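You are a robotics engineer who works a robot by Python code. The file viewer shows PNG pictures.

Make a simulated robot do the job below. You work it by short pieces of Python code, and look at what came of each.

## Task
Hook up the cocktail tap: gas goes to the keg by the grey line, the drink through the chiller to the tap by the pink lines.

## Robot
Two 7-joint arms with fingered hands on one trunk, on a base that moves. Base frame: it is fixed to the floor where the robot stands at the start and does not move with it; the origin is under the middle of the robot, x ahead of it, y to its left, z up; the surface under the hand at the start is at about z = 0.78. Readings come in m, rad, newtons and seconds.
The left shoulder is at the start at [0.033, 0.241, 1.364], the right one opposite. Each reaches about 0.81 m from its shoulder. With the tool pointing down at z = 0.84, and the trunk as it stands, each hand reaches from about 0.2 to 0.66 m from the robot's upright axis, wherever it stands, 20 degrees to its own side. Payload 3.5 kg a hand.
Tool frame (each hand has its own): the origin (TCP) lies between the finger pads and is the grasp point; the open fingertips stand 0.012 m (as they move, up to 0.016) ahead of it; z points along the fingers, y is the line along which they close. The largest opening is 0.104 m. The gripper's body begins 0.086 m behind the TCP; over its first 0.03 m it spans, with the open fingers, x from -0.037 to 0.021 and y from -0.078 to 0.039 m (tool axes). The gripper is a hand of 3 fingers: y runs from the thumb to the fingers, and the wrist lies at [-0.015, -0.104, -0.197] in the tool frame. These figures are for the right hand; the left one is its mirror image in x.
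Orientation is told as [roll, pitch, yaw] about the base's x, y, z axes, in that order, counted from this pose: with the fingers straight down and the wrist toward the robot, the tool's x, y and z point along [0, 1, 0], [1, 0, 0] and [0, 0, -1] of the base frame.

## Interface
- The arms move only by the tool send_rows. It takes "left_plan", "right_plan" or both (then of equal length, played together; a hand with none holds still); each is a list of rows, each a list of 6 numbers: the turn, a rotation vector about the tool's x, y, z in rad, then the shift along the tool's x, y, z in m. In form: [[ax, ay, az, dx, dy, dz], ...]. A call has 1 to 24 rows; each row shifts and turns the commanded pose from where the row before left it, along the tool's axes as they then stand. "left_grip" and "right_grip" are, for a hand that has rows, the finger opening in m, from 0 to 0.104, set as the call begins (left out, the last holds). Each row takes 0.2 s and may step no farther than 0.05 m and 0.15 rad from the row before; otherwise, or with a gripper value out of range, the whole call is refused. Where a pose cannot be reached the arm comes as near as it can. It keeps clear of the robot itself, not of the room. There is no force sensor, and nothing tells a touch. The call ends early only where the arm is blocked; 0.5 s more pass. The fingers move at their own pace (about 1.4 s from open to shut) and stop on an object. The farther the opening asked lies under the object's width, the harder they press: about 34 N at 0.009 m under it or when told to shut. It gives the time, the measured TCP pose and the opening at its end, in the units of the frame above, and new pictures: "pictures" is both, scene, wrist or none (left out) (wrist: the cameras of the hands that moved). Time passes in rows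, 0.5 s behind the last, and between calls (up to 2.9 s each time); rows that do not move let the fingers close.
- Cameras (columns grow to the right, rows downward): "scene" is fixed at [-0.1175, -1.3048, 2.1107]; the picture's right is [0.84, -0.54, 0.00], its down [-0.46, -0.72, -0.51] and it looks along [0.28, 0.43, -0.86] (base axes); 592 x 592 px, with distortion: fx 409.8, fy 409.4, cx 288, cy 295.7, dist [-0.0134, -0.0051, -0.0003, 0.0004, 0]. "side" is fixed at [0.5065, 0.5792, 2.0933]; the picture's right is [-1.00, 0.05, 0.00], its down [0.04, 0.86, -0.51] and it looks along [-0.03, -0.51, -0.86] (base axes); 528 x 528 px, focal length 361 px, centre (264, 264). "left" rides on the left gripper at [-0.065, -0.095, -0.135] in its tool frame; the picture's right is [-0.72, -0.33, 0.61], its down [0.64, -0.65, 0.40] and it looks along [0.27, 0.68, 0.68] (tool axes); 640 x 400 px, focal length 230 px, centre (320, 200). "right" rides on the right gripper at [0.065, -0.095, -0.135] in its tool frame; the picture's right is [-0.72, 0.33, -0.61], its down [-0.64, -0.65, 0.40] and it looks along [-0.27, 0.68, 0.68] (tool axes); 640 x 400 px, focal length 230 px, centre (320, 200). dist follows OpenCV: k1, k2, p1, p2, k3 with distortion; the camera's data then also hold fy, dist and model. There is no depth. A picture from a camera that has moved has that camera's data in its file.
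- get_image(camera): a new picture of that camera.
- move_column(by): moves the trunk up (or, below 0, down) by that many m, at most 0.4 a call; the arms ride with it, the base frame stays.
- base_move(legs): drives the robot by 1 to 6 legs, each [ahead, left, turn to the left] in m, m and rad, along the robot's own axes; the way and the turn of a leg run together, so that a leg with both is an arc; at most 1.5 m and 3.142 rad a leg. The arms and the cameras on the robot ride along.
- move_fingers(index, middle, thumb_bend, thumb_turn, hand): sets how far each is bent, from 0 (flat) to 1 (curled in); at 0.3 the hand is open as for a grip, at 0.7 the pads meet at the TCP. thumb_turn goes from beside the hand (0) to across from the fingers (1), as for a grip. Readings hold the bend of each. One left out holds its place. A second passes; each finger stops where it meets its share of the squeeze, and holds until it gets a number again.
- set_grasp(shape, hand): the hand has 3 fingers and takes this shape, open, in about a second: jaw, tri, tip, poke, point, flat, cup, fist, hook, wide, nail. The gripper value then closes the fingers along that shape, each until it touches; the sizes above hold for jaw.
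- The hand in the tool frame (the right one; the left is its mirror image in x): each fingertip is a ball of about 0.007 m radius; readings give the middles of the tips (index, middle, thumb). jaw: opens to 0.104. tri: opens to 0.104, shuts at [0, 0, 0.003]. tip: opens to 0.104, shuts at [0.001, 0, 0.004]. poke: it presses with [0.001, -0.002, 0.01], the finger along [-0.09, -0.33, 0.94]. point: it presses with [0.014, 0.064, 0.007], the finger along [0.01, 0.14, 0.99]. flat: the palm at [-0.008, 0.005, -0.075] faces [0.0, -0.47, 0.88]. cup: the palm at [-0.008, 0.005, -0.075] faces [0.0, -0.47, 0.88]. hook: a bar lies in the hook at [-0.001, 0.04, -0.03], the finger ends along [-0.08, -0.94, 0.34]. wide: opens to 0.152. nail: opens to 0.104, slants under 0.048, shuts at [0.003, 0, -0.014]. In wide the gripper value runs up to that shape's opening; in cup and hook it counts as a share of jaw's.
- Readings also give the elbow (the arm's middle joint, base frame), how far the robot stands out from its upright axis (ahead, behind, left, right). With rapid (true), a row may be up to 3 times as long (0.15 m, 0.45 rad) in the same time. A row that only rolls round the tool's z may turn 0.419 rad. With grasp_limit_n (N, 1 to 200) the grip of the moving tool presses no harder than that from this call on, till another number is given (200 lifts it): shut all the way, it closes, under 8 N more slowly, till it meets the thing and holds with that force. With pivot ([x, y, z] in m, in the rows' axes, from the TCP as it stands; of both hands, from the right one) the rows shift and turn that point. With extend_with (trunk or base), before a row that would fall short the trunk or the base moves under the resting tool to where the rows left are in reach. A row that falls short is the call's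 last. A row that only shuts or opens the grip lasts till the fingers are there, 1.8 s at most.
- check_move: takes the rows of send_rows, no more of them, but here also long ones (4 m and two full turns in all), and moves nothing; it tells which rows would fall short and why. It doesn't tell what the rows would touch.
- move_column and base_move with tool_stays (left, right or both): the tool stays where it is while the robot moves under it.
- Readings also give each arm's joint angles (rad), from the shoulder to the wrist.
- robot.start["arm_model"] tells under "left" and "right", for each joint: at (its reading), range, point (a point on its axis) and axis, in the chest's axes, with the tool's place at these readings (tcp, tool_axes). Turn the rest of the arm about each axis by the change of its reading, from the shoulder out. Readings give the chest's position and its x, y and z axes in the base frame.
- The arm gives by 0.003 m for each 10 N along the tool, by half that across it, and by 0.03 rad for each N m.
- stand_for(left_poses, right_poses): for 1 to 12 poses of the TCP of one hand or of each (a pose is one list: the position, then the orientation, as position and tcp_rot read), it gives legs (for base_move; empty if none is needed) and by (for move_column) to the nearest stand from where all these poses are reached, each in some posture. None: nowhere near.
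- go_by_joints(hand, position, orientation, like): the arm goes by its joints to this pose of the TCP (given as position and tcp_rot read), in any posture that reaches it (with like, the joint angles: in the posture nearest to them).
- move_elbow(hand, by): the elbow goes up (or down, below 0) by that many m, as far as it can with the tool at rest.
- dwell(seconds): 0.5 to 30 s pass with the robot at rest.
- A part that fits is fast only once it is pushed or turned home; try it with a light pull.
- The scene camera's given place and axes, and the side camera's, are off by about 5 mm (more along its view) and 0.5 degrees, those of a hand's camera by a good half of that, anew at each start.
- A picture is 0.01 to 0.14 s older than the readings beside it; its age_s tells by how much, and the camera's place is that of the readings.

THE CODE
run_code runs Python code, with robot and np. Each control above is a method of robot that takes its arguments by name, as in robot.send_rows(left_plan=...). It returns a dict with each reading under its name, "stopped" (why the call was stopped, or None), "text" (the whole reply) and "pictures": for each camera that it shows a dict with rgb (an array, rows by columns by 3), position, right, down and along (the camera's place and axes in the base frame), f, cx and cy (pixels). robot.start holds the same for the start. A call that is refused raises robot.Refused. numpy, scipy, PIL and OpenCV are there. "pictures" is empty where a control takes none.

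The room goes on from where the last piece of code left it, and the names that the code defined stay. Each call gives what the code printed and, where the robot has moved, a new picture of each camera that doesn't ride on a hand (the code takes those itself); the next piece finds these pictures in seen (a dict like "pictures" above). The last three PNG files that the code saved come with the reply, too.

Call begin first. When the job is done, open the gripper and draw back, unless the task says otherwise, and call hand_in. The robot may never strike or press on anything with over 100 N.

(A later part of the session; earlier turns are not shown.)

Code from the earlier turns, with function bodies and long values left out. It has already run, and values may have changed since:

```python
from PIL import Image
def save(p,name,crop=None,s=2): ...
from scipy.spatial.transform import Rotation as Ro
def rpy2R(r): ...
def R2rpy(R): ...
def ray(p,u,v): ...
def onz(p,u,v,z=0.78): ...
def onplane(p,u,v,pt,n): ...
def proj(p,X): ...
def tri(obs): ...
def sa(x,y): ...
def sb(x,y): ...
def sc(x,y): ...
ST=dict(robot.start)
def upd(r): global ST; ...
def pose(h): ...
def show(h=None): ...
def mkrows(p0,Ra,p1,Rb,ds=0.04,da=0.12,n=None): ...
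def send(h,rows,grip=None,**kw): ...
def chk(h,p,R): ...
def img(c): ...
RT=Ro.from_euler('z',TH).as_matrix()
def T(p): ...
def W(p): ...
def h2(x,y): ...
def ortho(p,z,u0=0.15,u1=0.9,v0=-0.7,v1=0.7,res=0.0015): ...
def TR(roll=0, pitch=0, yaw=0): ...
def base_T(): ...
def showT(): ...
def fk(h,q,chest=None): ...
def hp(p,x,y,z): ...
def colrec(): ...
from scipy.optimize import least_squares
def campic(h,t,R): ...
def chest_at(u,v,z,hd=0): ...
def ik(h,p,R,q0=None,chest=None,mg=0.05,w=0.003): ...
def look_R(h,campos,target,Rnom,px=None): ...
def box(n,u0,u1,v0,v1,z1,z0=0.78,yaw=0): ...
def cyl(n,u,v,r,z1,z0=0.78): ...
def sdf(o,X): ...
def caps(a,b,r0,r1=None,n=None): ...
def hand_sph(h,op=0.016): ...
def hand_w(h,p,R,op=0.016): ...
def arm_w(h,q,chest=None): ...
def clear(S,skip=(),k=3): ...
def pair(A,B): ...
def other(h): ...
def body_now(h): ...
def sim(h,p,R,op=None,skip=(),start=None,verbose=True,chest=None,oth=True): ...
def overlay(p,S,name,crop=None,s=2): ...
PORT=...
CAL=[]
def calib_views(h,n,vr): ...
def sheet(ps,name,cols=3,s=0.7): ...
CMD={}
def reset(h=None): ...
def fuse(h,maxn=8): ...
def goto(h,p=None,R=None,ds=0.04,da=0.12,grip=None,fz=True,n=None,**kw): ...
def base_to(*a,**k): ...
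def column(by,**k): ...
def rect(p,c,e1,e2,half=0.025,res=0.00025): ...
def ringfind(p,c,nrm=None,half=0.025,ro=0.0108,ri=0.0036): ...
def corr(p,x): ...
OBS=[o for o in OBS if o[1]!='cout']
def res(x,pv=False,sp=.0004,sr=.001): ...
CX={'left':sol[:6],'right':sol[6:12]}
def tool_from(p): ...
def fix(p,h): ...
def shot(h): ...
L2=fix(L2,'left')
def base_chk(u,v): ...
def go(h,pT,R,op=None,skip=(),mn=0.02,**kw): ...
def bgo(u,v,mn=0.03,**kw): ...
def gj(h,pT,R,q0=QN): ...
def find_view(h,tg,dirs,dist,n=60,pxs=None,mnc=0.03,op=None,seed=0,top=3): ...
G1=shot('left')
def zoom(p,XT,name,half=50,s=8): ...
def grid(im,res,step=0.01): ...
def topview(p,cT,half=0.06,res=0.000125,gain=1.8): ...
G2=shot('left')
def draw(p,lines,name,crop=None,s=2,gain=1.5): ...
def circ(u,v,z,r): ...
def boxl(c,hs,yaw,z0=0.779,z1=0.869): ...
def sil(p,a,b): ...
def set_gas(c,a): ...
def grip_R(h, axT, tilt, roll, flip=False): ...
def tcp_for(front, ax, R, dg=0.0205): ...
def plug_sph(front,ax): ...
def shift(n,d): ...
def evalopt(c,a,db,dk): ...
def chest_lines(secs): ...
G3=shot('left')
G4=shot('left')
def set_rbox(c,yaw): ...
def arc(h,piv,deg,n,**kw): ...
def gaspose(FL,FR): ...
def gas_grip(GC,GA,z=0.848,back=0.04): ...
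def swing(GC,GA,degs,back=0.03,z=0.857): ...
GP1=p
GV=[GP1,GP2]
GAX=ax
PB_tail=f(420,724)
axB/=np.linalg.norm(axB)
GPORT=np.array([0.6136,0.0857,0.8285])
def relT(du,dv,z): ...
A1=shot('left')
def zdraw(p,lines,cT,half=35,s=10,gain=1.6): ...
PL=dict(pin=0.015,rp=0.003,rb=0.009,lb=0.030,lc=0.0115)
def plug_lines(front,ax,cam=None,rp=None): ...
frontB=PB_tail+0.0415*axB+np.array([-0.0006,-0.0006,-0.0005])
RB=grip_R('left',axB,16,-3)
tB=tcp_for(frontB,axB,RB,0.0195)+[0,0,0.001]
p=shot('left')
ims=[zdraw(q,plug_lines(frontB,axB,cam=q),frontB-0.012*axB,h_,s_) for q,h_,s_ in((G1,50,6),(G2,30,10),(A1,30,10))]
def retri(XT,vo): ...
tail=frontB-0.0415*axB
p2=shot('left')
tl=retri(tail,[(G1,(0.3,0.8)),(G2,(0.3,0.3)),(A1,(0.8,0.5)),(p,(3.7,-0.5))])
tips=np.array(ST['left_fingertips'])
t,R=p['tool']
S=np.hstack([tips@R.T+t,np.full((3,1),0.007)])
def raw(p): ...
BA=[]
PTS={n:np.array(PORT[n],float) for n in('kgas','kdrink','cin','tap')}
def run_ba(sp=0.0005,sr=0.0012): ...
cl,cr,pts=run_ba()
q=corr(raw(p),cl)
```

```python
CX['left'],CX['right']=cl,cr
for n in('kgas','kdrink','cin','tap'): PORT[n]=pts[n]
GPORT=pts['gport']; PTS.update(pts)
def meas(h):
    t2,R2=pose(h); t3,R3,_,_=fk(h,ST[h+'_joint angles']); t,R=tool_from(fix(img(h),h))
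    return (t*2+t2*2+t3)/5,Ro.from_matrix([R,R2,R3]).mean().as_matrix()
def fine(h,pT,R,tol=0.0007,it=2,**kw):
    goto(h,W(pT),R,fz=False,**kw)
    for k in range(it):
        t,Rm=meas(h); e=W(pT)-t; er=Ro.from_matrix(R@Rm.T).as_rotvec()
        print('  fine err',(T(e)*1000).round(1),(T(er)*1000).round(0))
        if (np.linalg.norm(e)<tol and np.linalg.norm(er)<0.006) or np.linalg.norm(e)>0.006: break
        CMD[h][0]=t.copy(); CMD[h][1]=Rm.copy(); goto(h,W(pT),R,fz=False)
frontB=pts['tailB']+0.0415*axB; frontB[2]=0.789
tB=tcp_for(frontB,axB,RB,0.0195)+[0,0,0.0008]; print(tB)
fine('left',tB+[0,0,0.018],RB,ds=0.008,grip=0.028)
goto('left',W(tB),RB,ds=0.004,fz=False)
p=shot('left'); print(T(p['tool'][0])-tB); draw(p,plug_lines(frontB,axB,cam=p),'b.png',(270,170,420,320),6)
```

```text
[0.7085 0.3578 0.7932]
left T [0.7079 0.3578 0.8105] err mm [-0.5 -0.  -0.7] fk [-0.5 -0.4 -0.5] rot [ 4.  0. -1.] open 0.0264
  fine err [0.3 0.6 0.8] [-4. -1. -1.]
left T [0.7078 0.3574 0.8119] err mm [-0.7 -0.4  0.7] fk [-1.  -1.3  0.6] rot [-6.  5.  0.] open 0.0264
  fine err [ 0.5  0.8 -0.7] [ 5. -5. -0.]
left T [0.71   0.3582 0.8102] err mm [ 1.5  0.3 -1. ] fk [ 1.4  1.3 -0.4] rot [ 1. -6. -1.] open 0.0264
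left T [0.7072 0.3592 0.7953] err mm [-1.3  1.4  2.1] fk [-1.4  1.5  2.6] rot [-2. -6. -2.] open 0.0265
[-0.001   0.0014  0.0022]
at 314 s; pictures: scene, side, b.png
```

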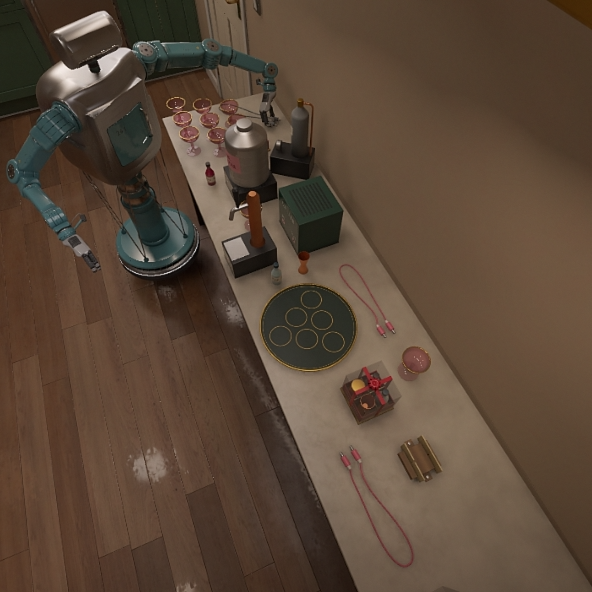

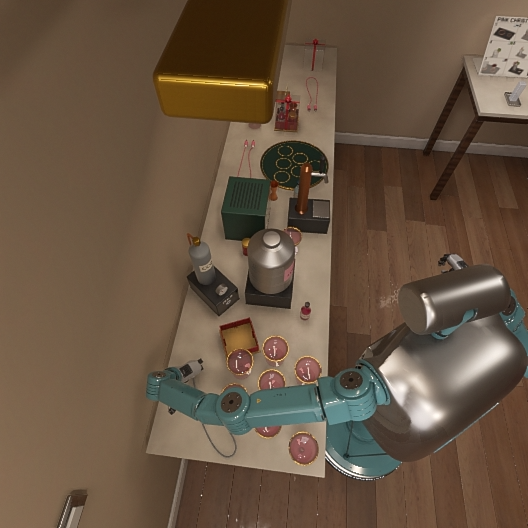

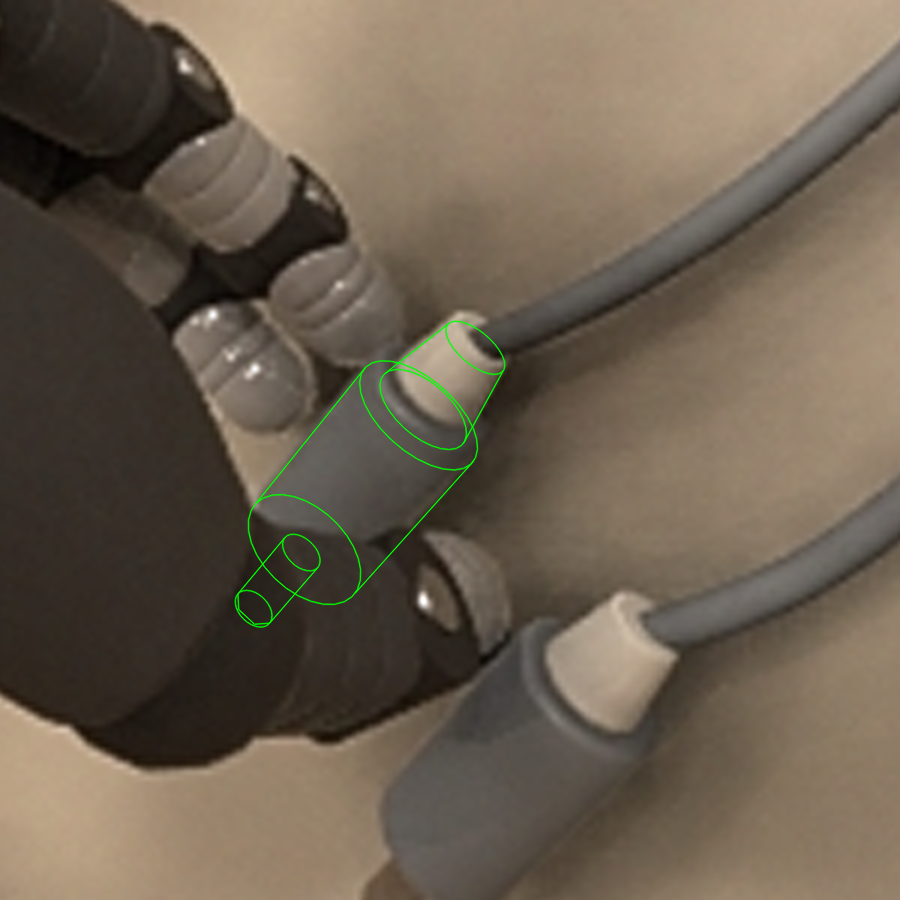

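```python
CMD['left'][0]=p['tool'][0].copy()
goto('left',W(tB+[0,0,0.0003]),RB,ds=0.002,fz=False); t,Rm=meas('left'); print((T(t)-tB)*1000, ST['left_fingertips'])
r=send('left',[[0]*6]*3,0.0,grasp_limit_n=7); r=send('left',[[0]*6]*5); print(r['left_opening'],r['left_fingertips'],T(r['left_position']))
pa=shot('left')
r=send('left',[[0]*6]*3,0.0,grasp_limit_n=22); print(r['left_opening'],r['left_fingertips'],T(r['left_position']))
pb=shot('left')
a=draw(pa,plug_lines(frontB,axB,cam=pa),None,(280,180,390,290),7); b=draw(pb,plug_lines(frontB,axB,cam=pb),None,(280,180,390,290),7)
Image.fromarray(np.hstack([a,b])).save('a.png')
```

```text
left T [0.7072 0.359  0.7952] err mm [-1.3  1.2  1.7] fk [-0.8  2.2  2.6] rot [-7.  2. -4.] open 0.026
[-1.1824  1.4599  2.1637] [[-0.006, 0.0197, 0.0033], [0.0112, 0.0212, 0.0041], [0.0002, -0.0218, 0.0034]]
0.012 [[-0.0062, 0.0154, 0.0044], [0.0117, 0.0127, 0.0034], [-0.0001, -0.0138, 0.0037]] [0.7075 0.3569 0.7965]
0.0108 [[-0.005, 0.0142, 0.0039], [0.0124, 0.0117, 0.0029], [0.0003, -0.0128, 0.0034]] [0.7086 0.3577 0.7941]
at 319 s; pictures: scene, side, a.png
```

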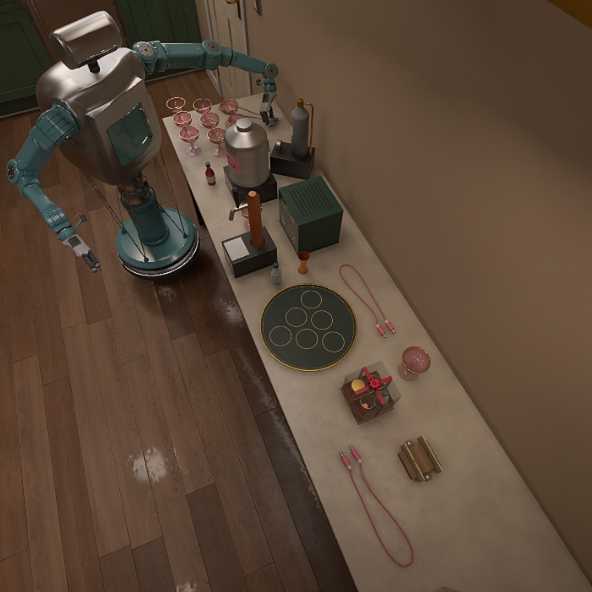

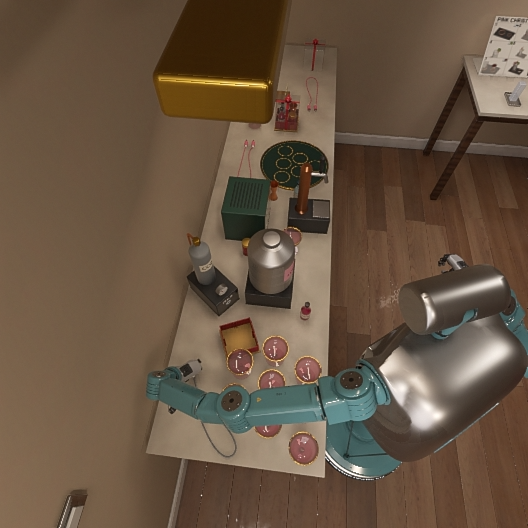

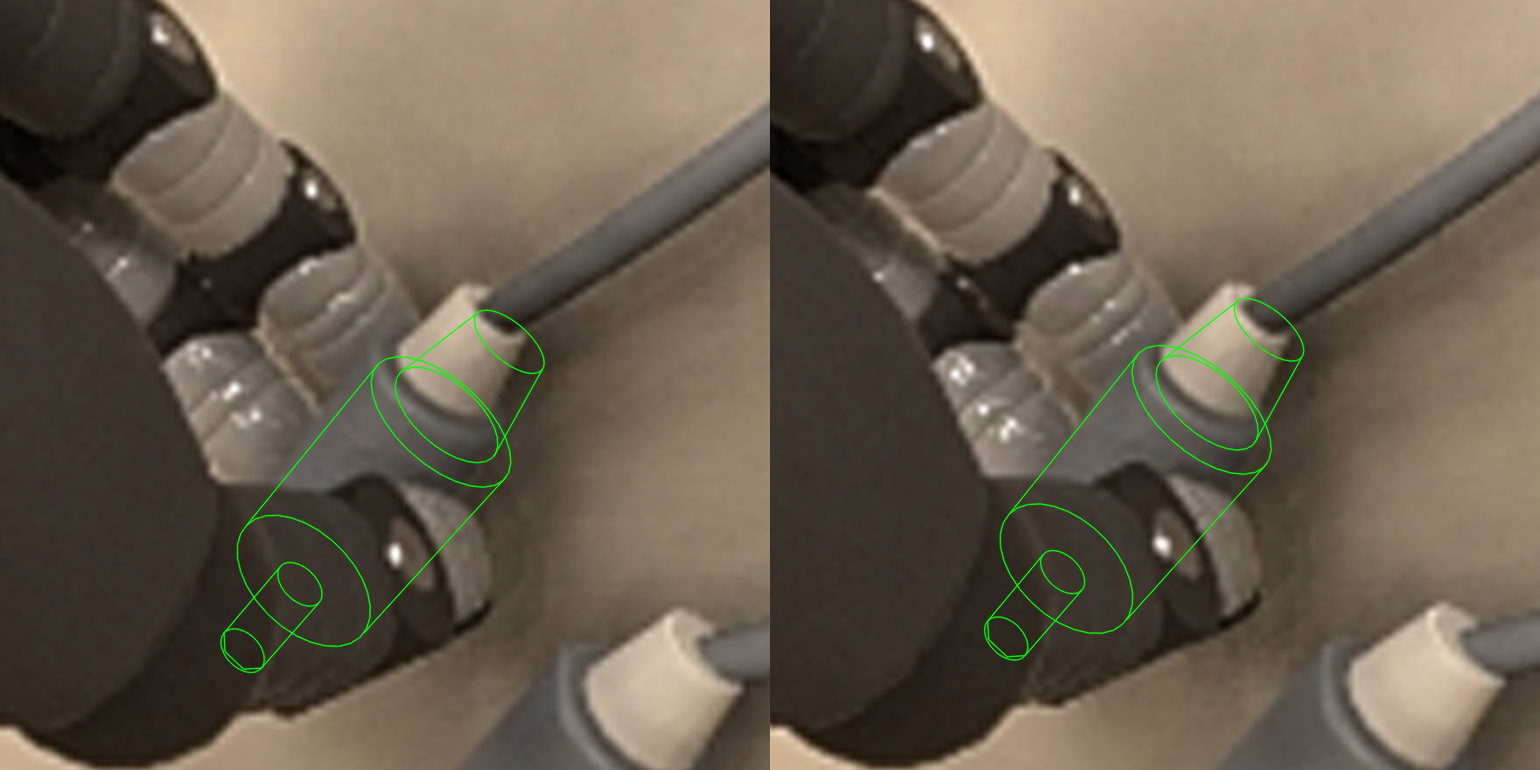

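```python
reset('left')
goto('left',CMD['left'][0]+W([0,0,0.03]),ds=0.004); upd(robot.dwell(seconds=1.0)); print(ST['left_fingertips'],ST['left_opening'])
pc=shot('left')
t,R=pb['tool']; fB_t=R.T@(W(frontB)-t); aB_t=R.T@W(axB); print(fB_t,aB_t)
def inhand(p,f_t,a_t,pose_=None):
    t,R=pose_ or tool_from(p); return T(t+R@f_t),T(R@a_t)
a=draw(pb,plug_lines(*inhand(pb,fB_t,aB_t),cam=pb),None,(280,180,390,290),7); b=draw(pc,plug_lines(*inhand(pc,fB_t,aB_t),cam=pc),None,(280,180,390,290),7)
Image.fromarray(np.hstack([a,b])).save('a.png'); save(pc,'b.png')
```

```text
left T [0.7109 0.3567 0.8189] err mm [ 2.3 -1.  -5.2] fk [ 2.2 -1.1 -4.3] rot [ 6. -5.  1.] open 0.0
[[-0.0098, -0.0008, 0.0012], [0.0109, 0.0003, 0.0022], [-0.0014, 0.0078, -0.0022]] 0.0
[ 0.0179 -0.0004  0.0103] [ 0.9596 -0.0006  0.2815]
at 322 s; pictures: scene, side, a.png, b.png
```

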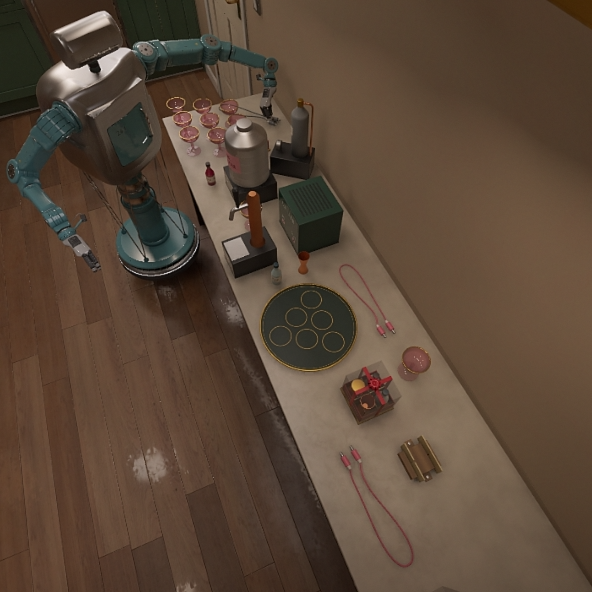

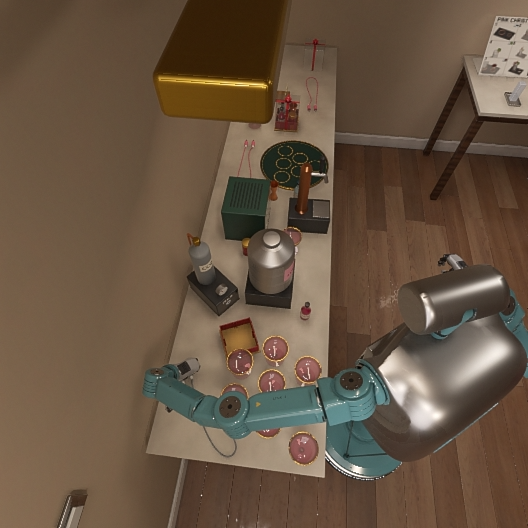

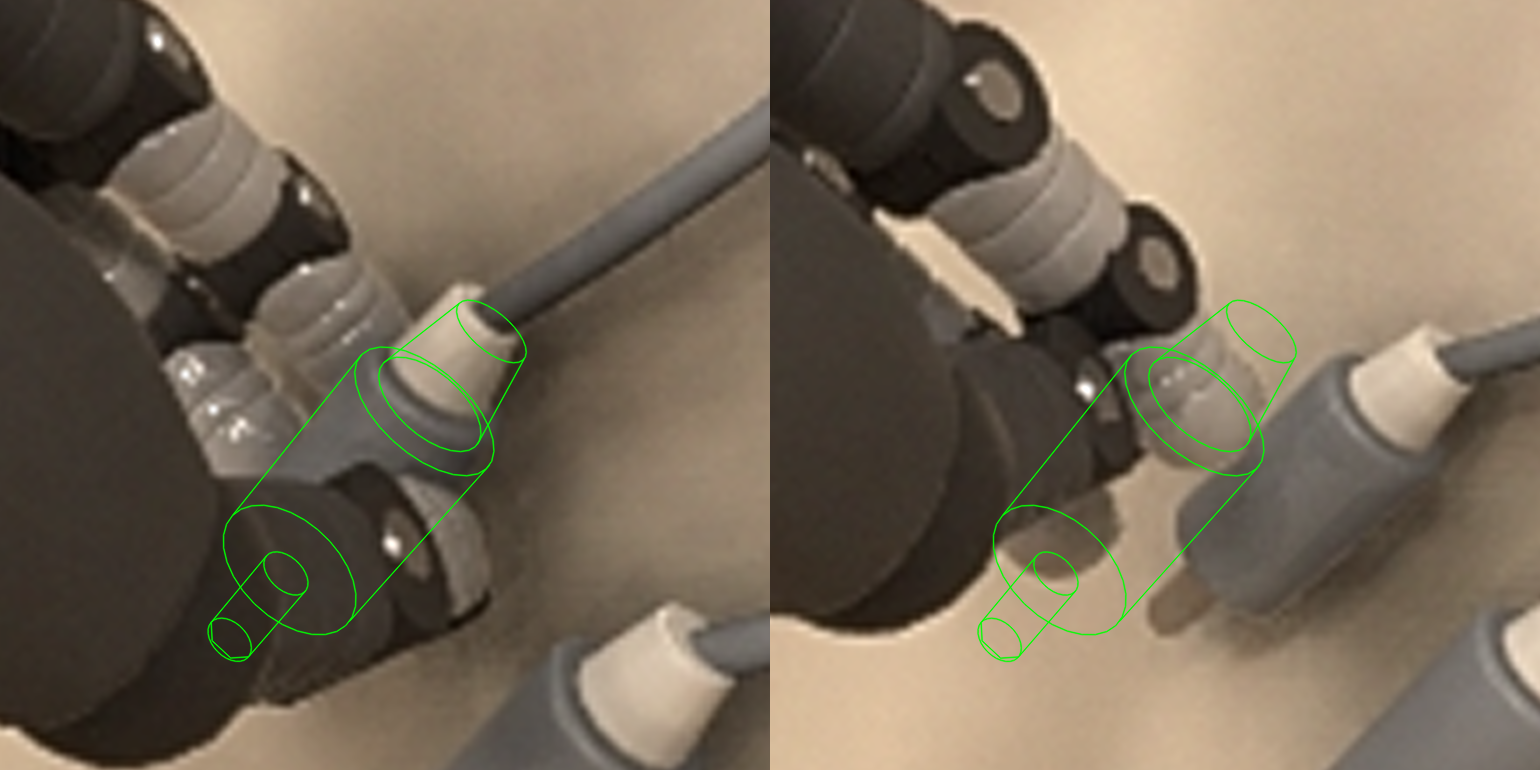

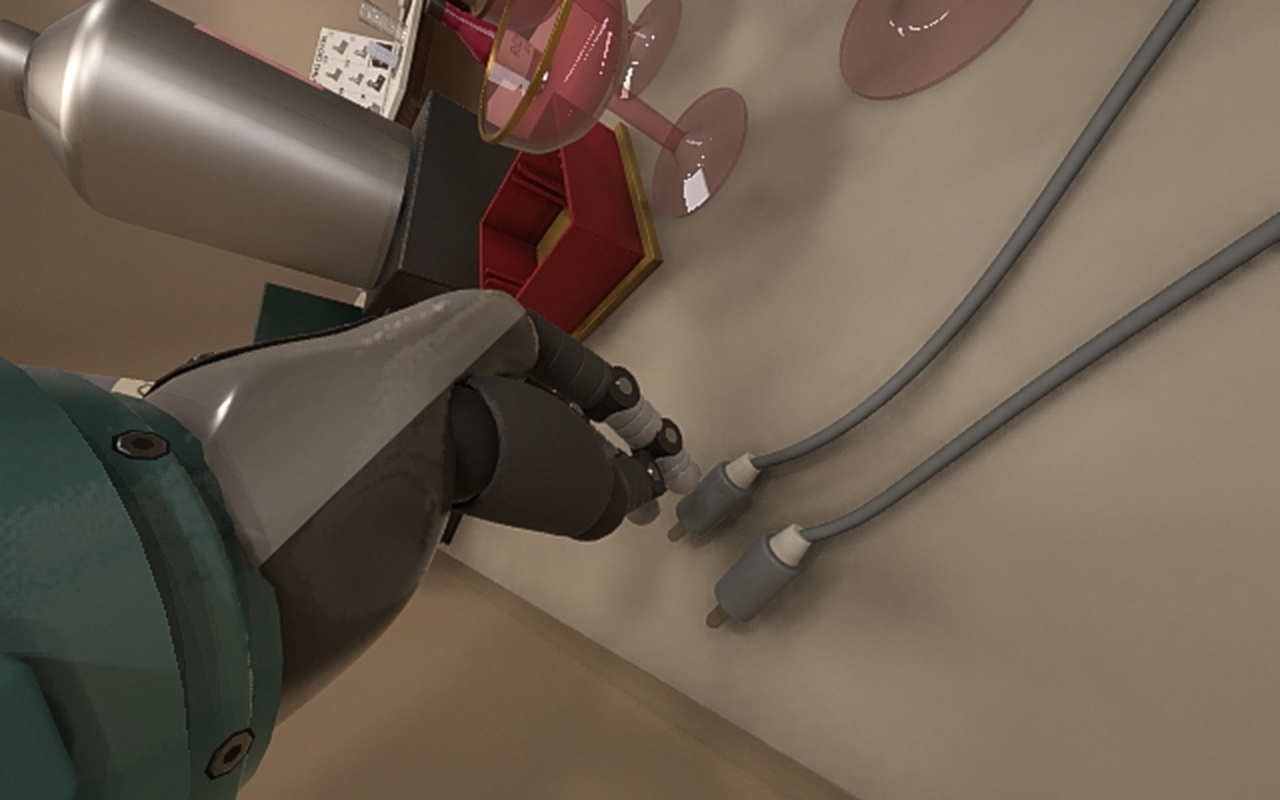

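```python
reset('left')
goto('left',CMD['left'][0]+W([-0.02,0,0.06]),ds=0.02,grip=0.028,grasp_limit_n=200)
ims=[]
for sh in('tri','tip','nail'):
    upd(robot.set_grasp(shape=sh,hand='left'))
    for g in(0.028,0.015):
        r=send('left',[[0]*6]*8,g); print(sh,g,r['left_opening'],r['left_fingertips'],r['left_bend'])
        ims.append({'rgb':draw(shot('left'),[],None,(250,150,380,300),4)})
sheet(ims,'a.png',3,1)
```

```text
left T [0.6911 0.3576 0.8795] err mm [0.2 0.7 0.6] fk [ 0.4 -1.5  0.8] rot [ 0.  0. -2.] open 0.0133
tri 0.028 0.0285 [[-0.0093, 0.021, 0.0049], [0.0089, 0.0212, 0.0038], [0.0003, -0.0225, 0.0031]] [0.6, 0.6, 0.59, 1.0]
tri 0.015 0.0158 [[-0.0089, 0.0141, 0.0043], [0.0093, 0.0144, 0.0027], [0.0002, -0.0152, 0.0025]] [0.64, 0.65, 0.64, 1.0]
tip 0.028 0.0265 [[0.0003, 0.0196, 0.0043], [0.0085, -0.0044, -0.0465], [0.0004, -0.0222, 0.0031]] [0.59, 0.93, 0.6, 1.0]
tip 0.015 0.0139 [[-0.0011, 0.0147, 0.0042], [0.0085, -0.0044, -0.0465], [0.0001, -0.0151, 0.0029]] [0.64, 0.93, 0.65, 1.0]
nail 0.028 0.0276 [[-0.0019, 0.0209, -0.014], [0.0085, -0.0044, -0.0465], [-0.0022, -0.0223, -0.0159]] [0.71, 0.93, 0.5, 1.0]
nail 0.015 0.0153 [[-0.0031, 0.015, -0.0137], [0.0085, -0.0044, -0.0465], [-0.0025, -0.0164, -0.0153]] [0.73, 0.93, 0.5, 1.0]
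at 343 s; pictures: scene, side, a.png
```

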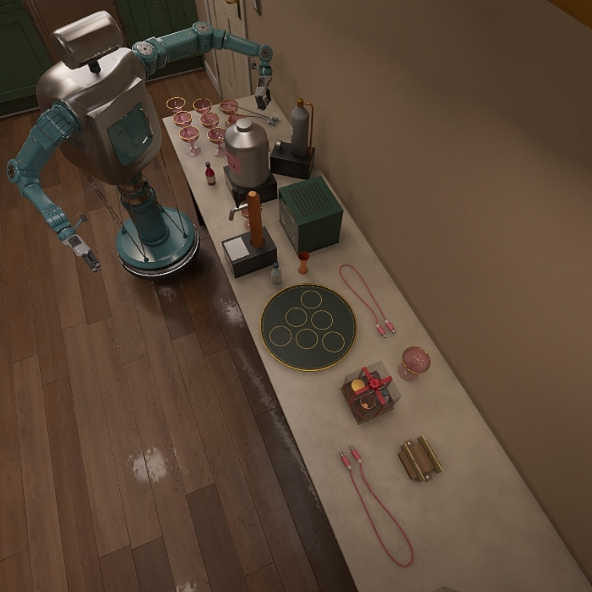

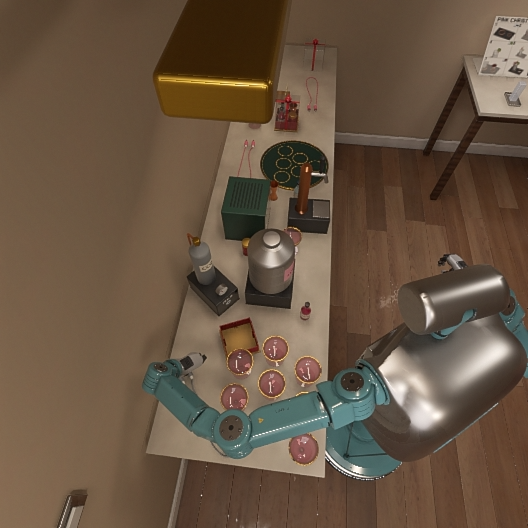

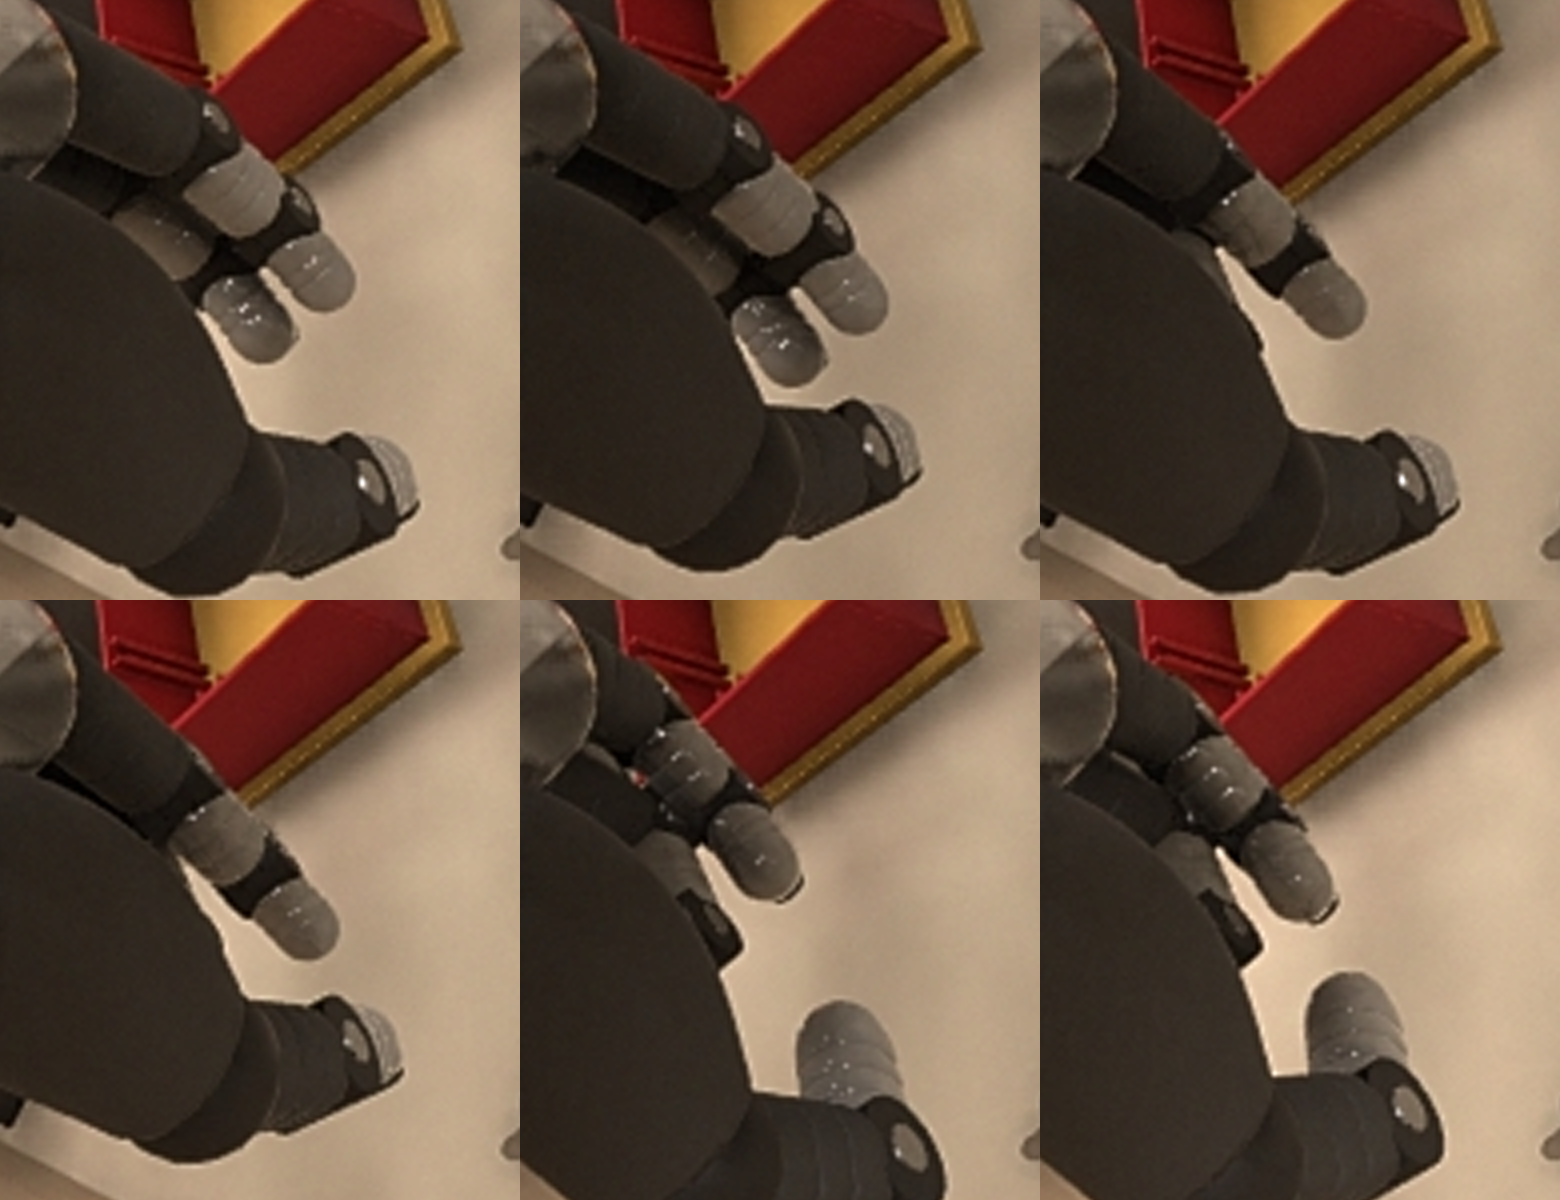

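```python
upd(robot.set_grasp(shape='tip',hand='left')); send('left',[[0]*6]*6,0.028)
RB=grip_R('left',axB,16,0); tB=tcp_for(frontB,axB,RB,0.019)
go('left',tB+[0,0,0.06],RB,mn=0.01); upd(robot.dwell(seconds=0.5))
p=shot('left')
def pviews(ps,front,ax,name,half=35,s=10,**k):
    Image.fromarray(np.hstack([zdraw(q,plug_lines(front,ax,cam=q,**k),front-0.012*ax,half,s) for q in ps])).save(name)
pviews([p,pc],frontB,axB,'a.png')
```

```text
sim left ikerr 0.0000 [(0.0202, 'a:wall'), (0.0235, 'h:wall'), (0.0603, 'h:table'), (0.0724, 'h:g0')] other 0.351 q [ 1.22  1.24 -1.35  0.72  2.36 -1.41 -2.27]
left T [0.7073 0.3571 0.8551] err mm [-1.6 -0.5  2.7] fk [-0.8 -0.9  1.1] rot [ 2.  3. -2.] open 0.0269
at 348 s; pictures: scene, side, a.png
```

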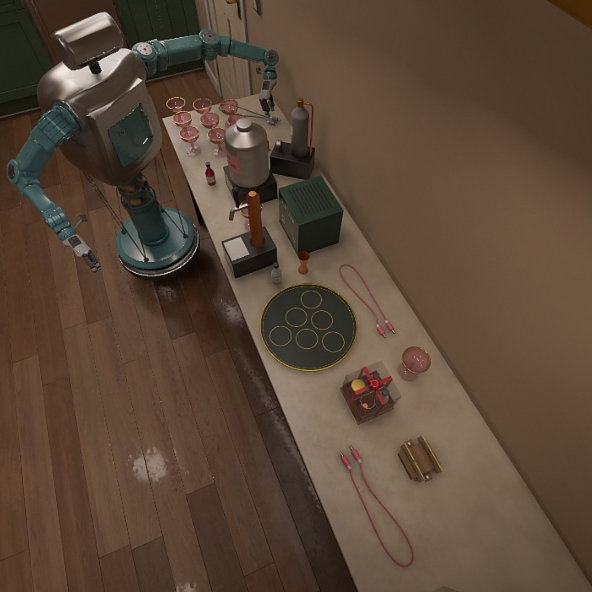

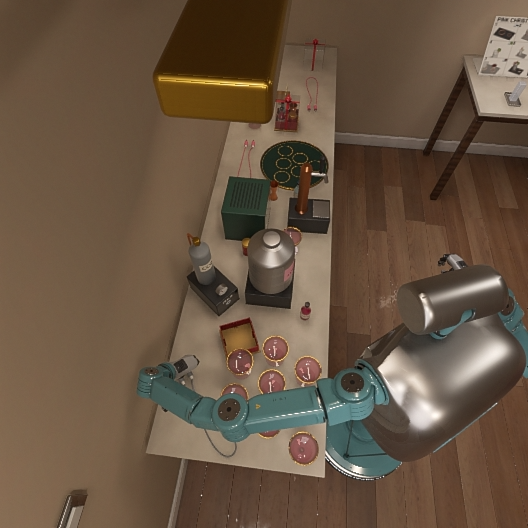

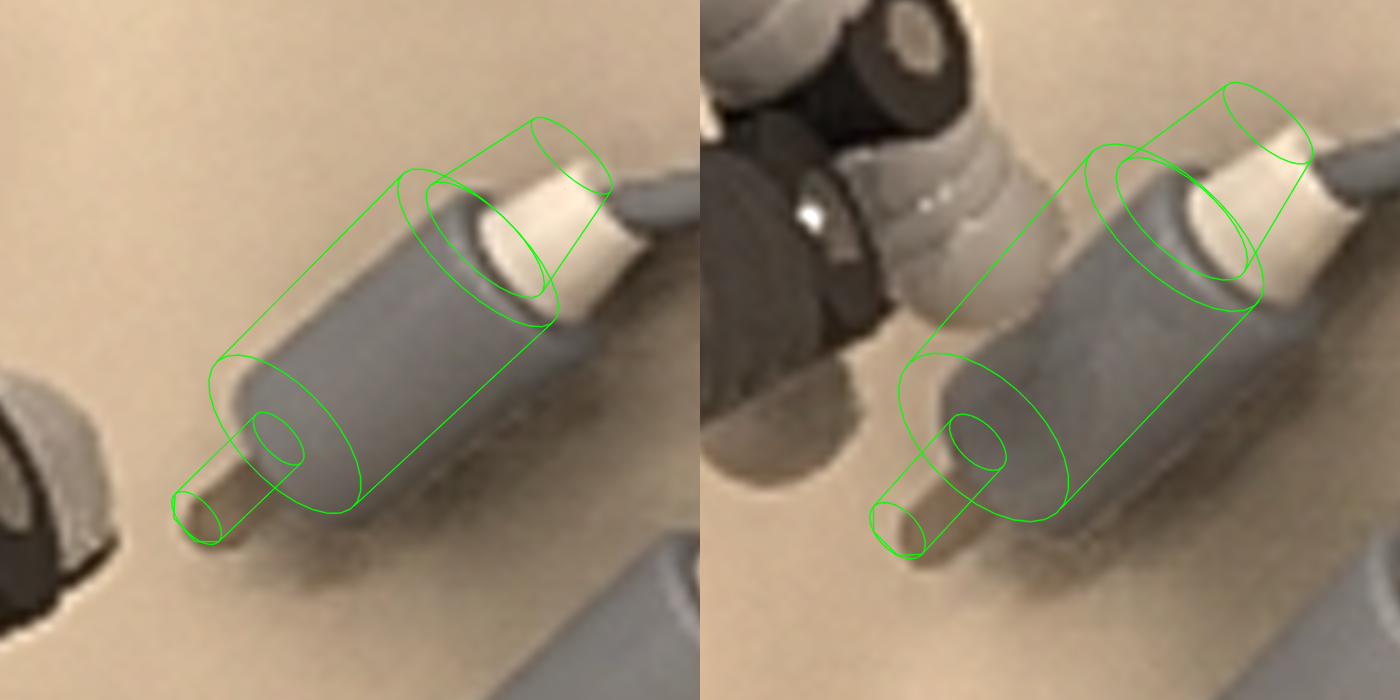

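```python
def adj(front,ax,p,dtail,dtip,z=0.789):
    tl=front-(PL['lb']+PL['lc'])*ax; tp=front+PL['pin']*ax
    a=T(onz(p,*(proj(p,W(tl))+dtail),z)); b=T(onz(p,*(proj(p,W(tp))+dtip),z))
    n=(b-a)/np.linalg.norm(b-a); print('len %.4f'%np.linalg.norm(b-a),'yaw %.1f'%np.degrees(np.arctan2(n[1],n[0])))
    return (a+b)/2+n*(PL['lb']+PL['lc']-PL['pin'])/2,n
frontB,axB=adj(frontB,axB,p,(4.2,4.4),(1.3,1.0))
RB=grip_R('left',axB,17,0); tB=tcp_for(frontB,axB,RB,0.019); yv=T(RB[:,1]); print(tB)
reset('left')
go('left',tB+[0,0,0.022]+0.002*yv,RB,mn=0.01,op=0.025,ds=0.015)
goto('left',W(tB+0.002*yv+[0,0,-0.002]),RB,ds=0.003,fz=False)
pa=shot('left'); print(T(pa['tool'][0])-tB,ST['left_fingertips'])
r=send('left',[[0]*6]*3,0.0,grasp_limit_n=6); r=send('left',[[0]*6]*6); print(r['left_opening'],r['left_fingertips'],T(r['left_position'])-tB)
pb=shot('left')
pviews([pa,pb],frontB,axB,'a.png',50,7)
```

```text
len 0.0565 yaw -50.2
[0.7114 0.361  0.7923]
sim left ikerr 0.0001 [(0.0147, 'a:wall'), (0.0179, 'h:wall'), (0.0222, 'h:table'), (0.0819, 'h:g0')] other 0.351 q [ 1.23  1.12 -1.49  0.5   2.48 -1.46 -2.47]
left T [0.7101 0.3599 0.8127] err mm [ 0.3  0.2 -1.6] fk [ 0.6 -0.2 -3. ] rot [-5. -2.  8.] open 0.0257
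left T [0.7099 0.3615 0.7956] err mm [0.1 1.8 5.3] fk [1.  0.9 5.9] rot [ 2. -4. -2.] open 0.0257
[-0.0011 -0.0003  0.0036] [[0.0002, 0.0202, 0.0042], [0.0079, -0.0043, -0.0471], [0.0004, -0.0209, 0.0029]]
0.0131 [[0.0, 0.0126, 0.0045], [0.0079, -0.0023, -0.0585], [-0.0005, -0.014, 0.0029]] [-0.0013  0.0004  0.0034]
at 354 s; pictures: scene, side, a.png
```

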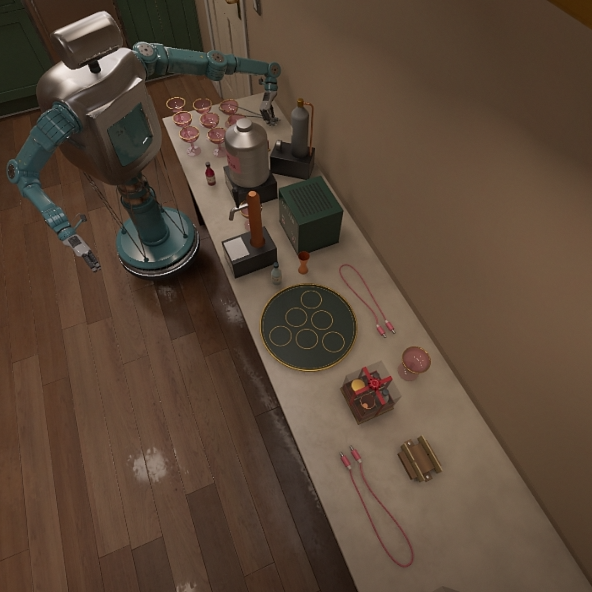

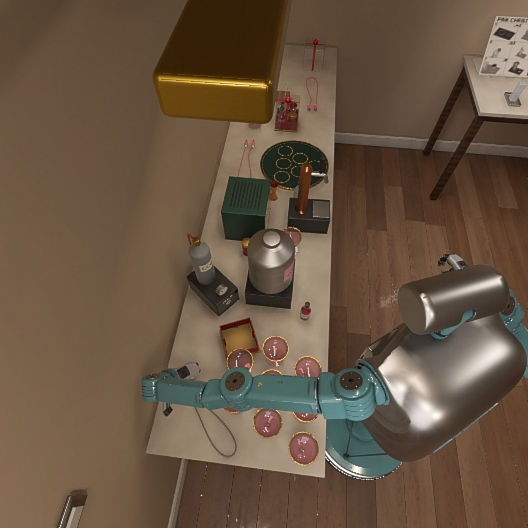

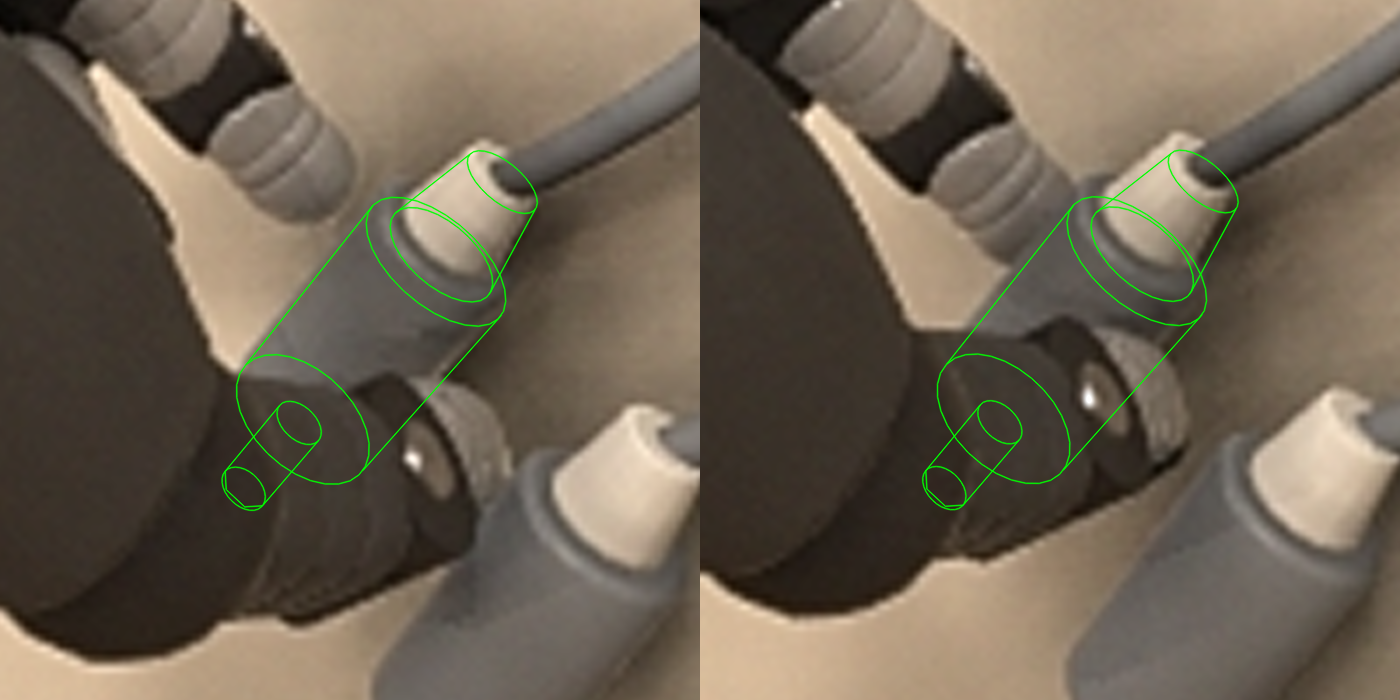

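```python
showT()
r=robot.check_move(left_plan=[[0,0,0,0,0,0.002]]*5); print(r['text'])
for q in (pa,pb): print(q['q'])
im=draw(seen['side'],[],None,(120,330,260,470),6); Image.fromarray(im).save('a.png')
```

```text
left T [0.7101 0.3614 0.7957] rpy [  17.     0.3 -140.3] open 0.0131 q [1.189, 0.949, -1.4, 0.176, 2.414, -1.564, -2.59] elb [0.4971 0.4536 1.0793]
right T [-0.2369 -0.1852  0.7998] rpy [  0.  -20.1 -72.2] open 0.0162 q [-0.691, 0.349, 0.674, 2.176, 0.609, -0.571, 0.108] elb [-0.3828  0.2388  0.9742]
base (array([-0.0243,  0.3569]), -0.914) chest [0.0075 0.3176 1.1776] t 353.8
left hand would fall short: row 3 (row 3: the arm is stretched; short by 0.003 m and 0.0 rad; the last pose is in reach with the trunk moved by -0.1 m; with extend_with the robot looks for a place from which the rows are in reach)
left fingertips at the last pose, as now bent (base frame): [[0.75, 0.227, 0.782], [0.758, 0.244, 0.844], [0.774, 0.241, 0.783]]
[1.189, 0.949, -1.4, 0.175, 2.414, -1.564, -2.59]
[1.189, 0.949, -1.4, 0.176, 2.414, -1.564, -2.59]
at 354 s; pictures: scene, side, a.png
```

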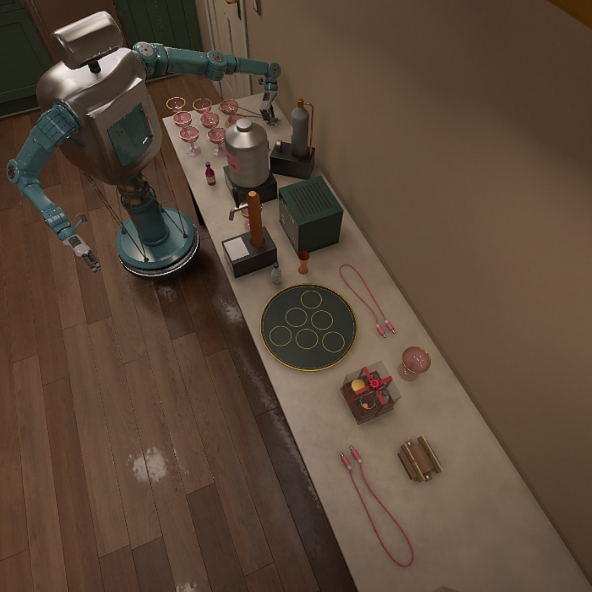

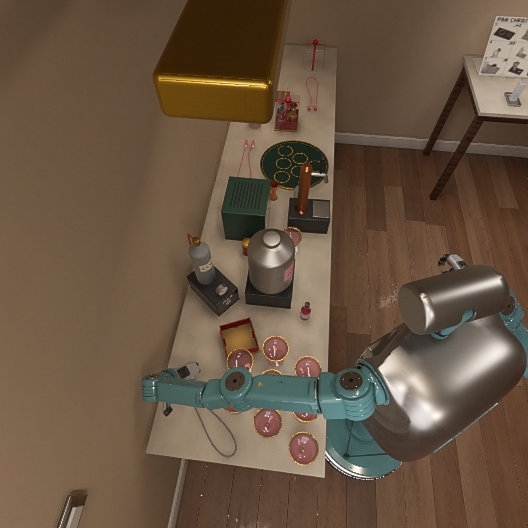

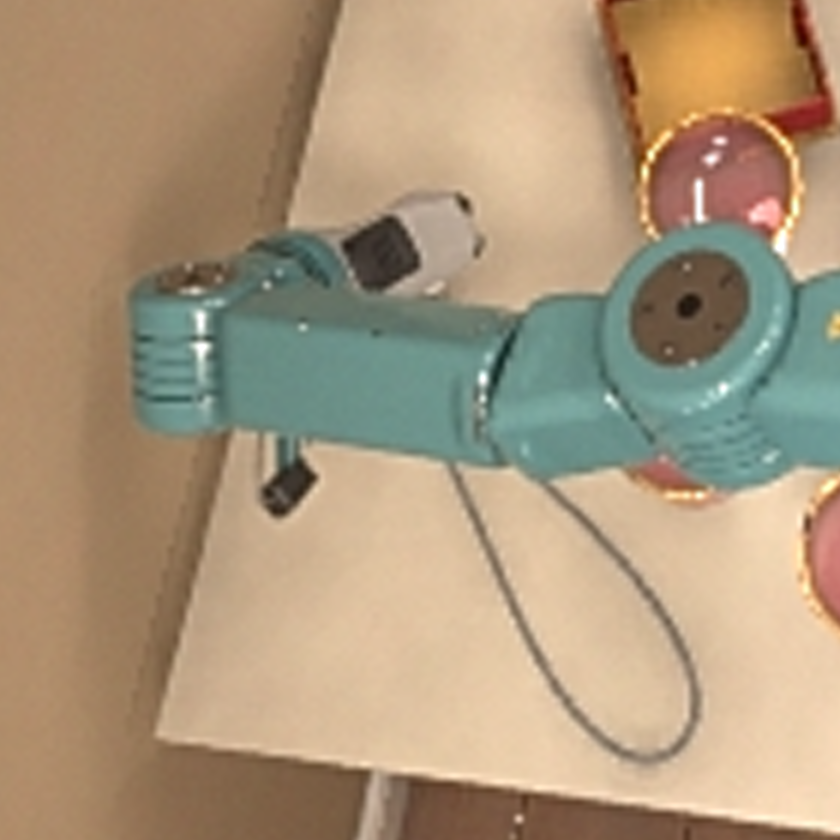

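```python
reset('left'); CMD['left'][1]=RB.copy()
def yawed(R,deg): return Ro.from_euler('z',np.radians(deg)).as_matrix()@R
goto('left',W([0.70,0.345,0.7965]),yawed(RB,5),ds=0.003,da=0.02,fz=False); print(ST['left_fingertips'],ST['left_joint angles'])
pa=shot('left')
R2=yawed(RB,22)
sim('left',W([0.705,0.26,0.7965]),R2)
goto('left',W([0.705,0.26,0.7965]),R2,ds=0.005,da=0.02,fz=False); print(ST['left_fingertips'],ST['left_joint angles'])
pb=shot('left'); save(pb,'b.png')
Image.fromarray(np.hstack([draw(q,[],None,(280,190,380,290),7) for q in(pa,pb)])).save('a.png')
```

```text
left T [0.7005 0.3452 0.7963] err mm [ 0.5  0.2 -0.2] fk [ 0.9  0.5 -0.4] rot [ 5. -4. -1.] open 0.013
[[0.0, 0.0126, 0.0045], [0.0079, -0.0023, -0.0585], [-0.0005, -0.014, 0.0029]] [1.068, 1.168, -1.283, 0.693, 2.393, -1.293, -2.328]
sim left ikerr 0.0000 [(0.0042, 'h:table'), (0.0437, 'h:rbox'), (0.0468, 'a:wall'), (0.0501, 'h:wall')] other 0.351 q [ 1.12  1.14 -1.32  0.92  2.32 -0.93 -1.89]
left T [0.7043 0.2598 0.7964] err mm [-0.7 -0.2 -0.1] fk [-1.5 -0.6  0.1] rot [ 5. -3.  1.] open 0.013
[[0.0, 0.0126, 0.0045], [0.0079, -0.0023, -0.0585], [-0.0005, -0.014, 0.0029]] [1.166, 1.155, -1.393, 0.942, 2.351, -0.913, -1.887]
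at 360 s; pictures: scene, side, b.png, a.png
```

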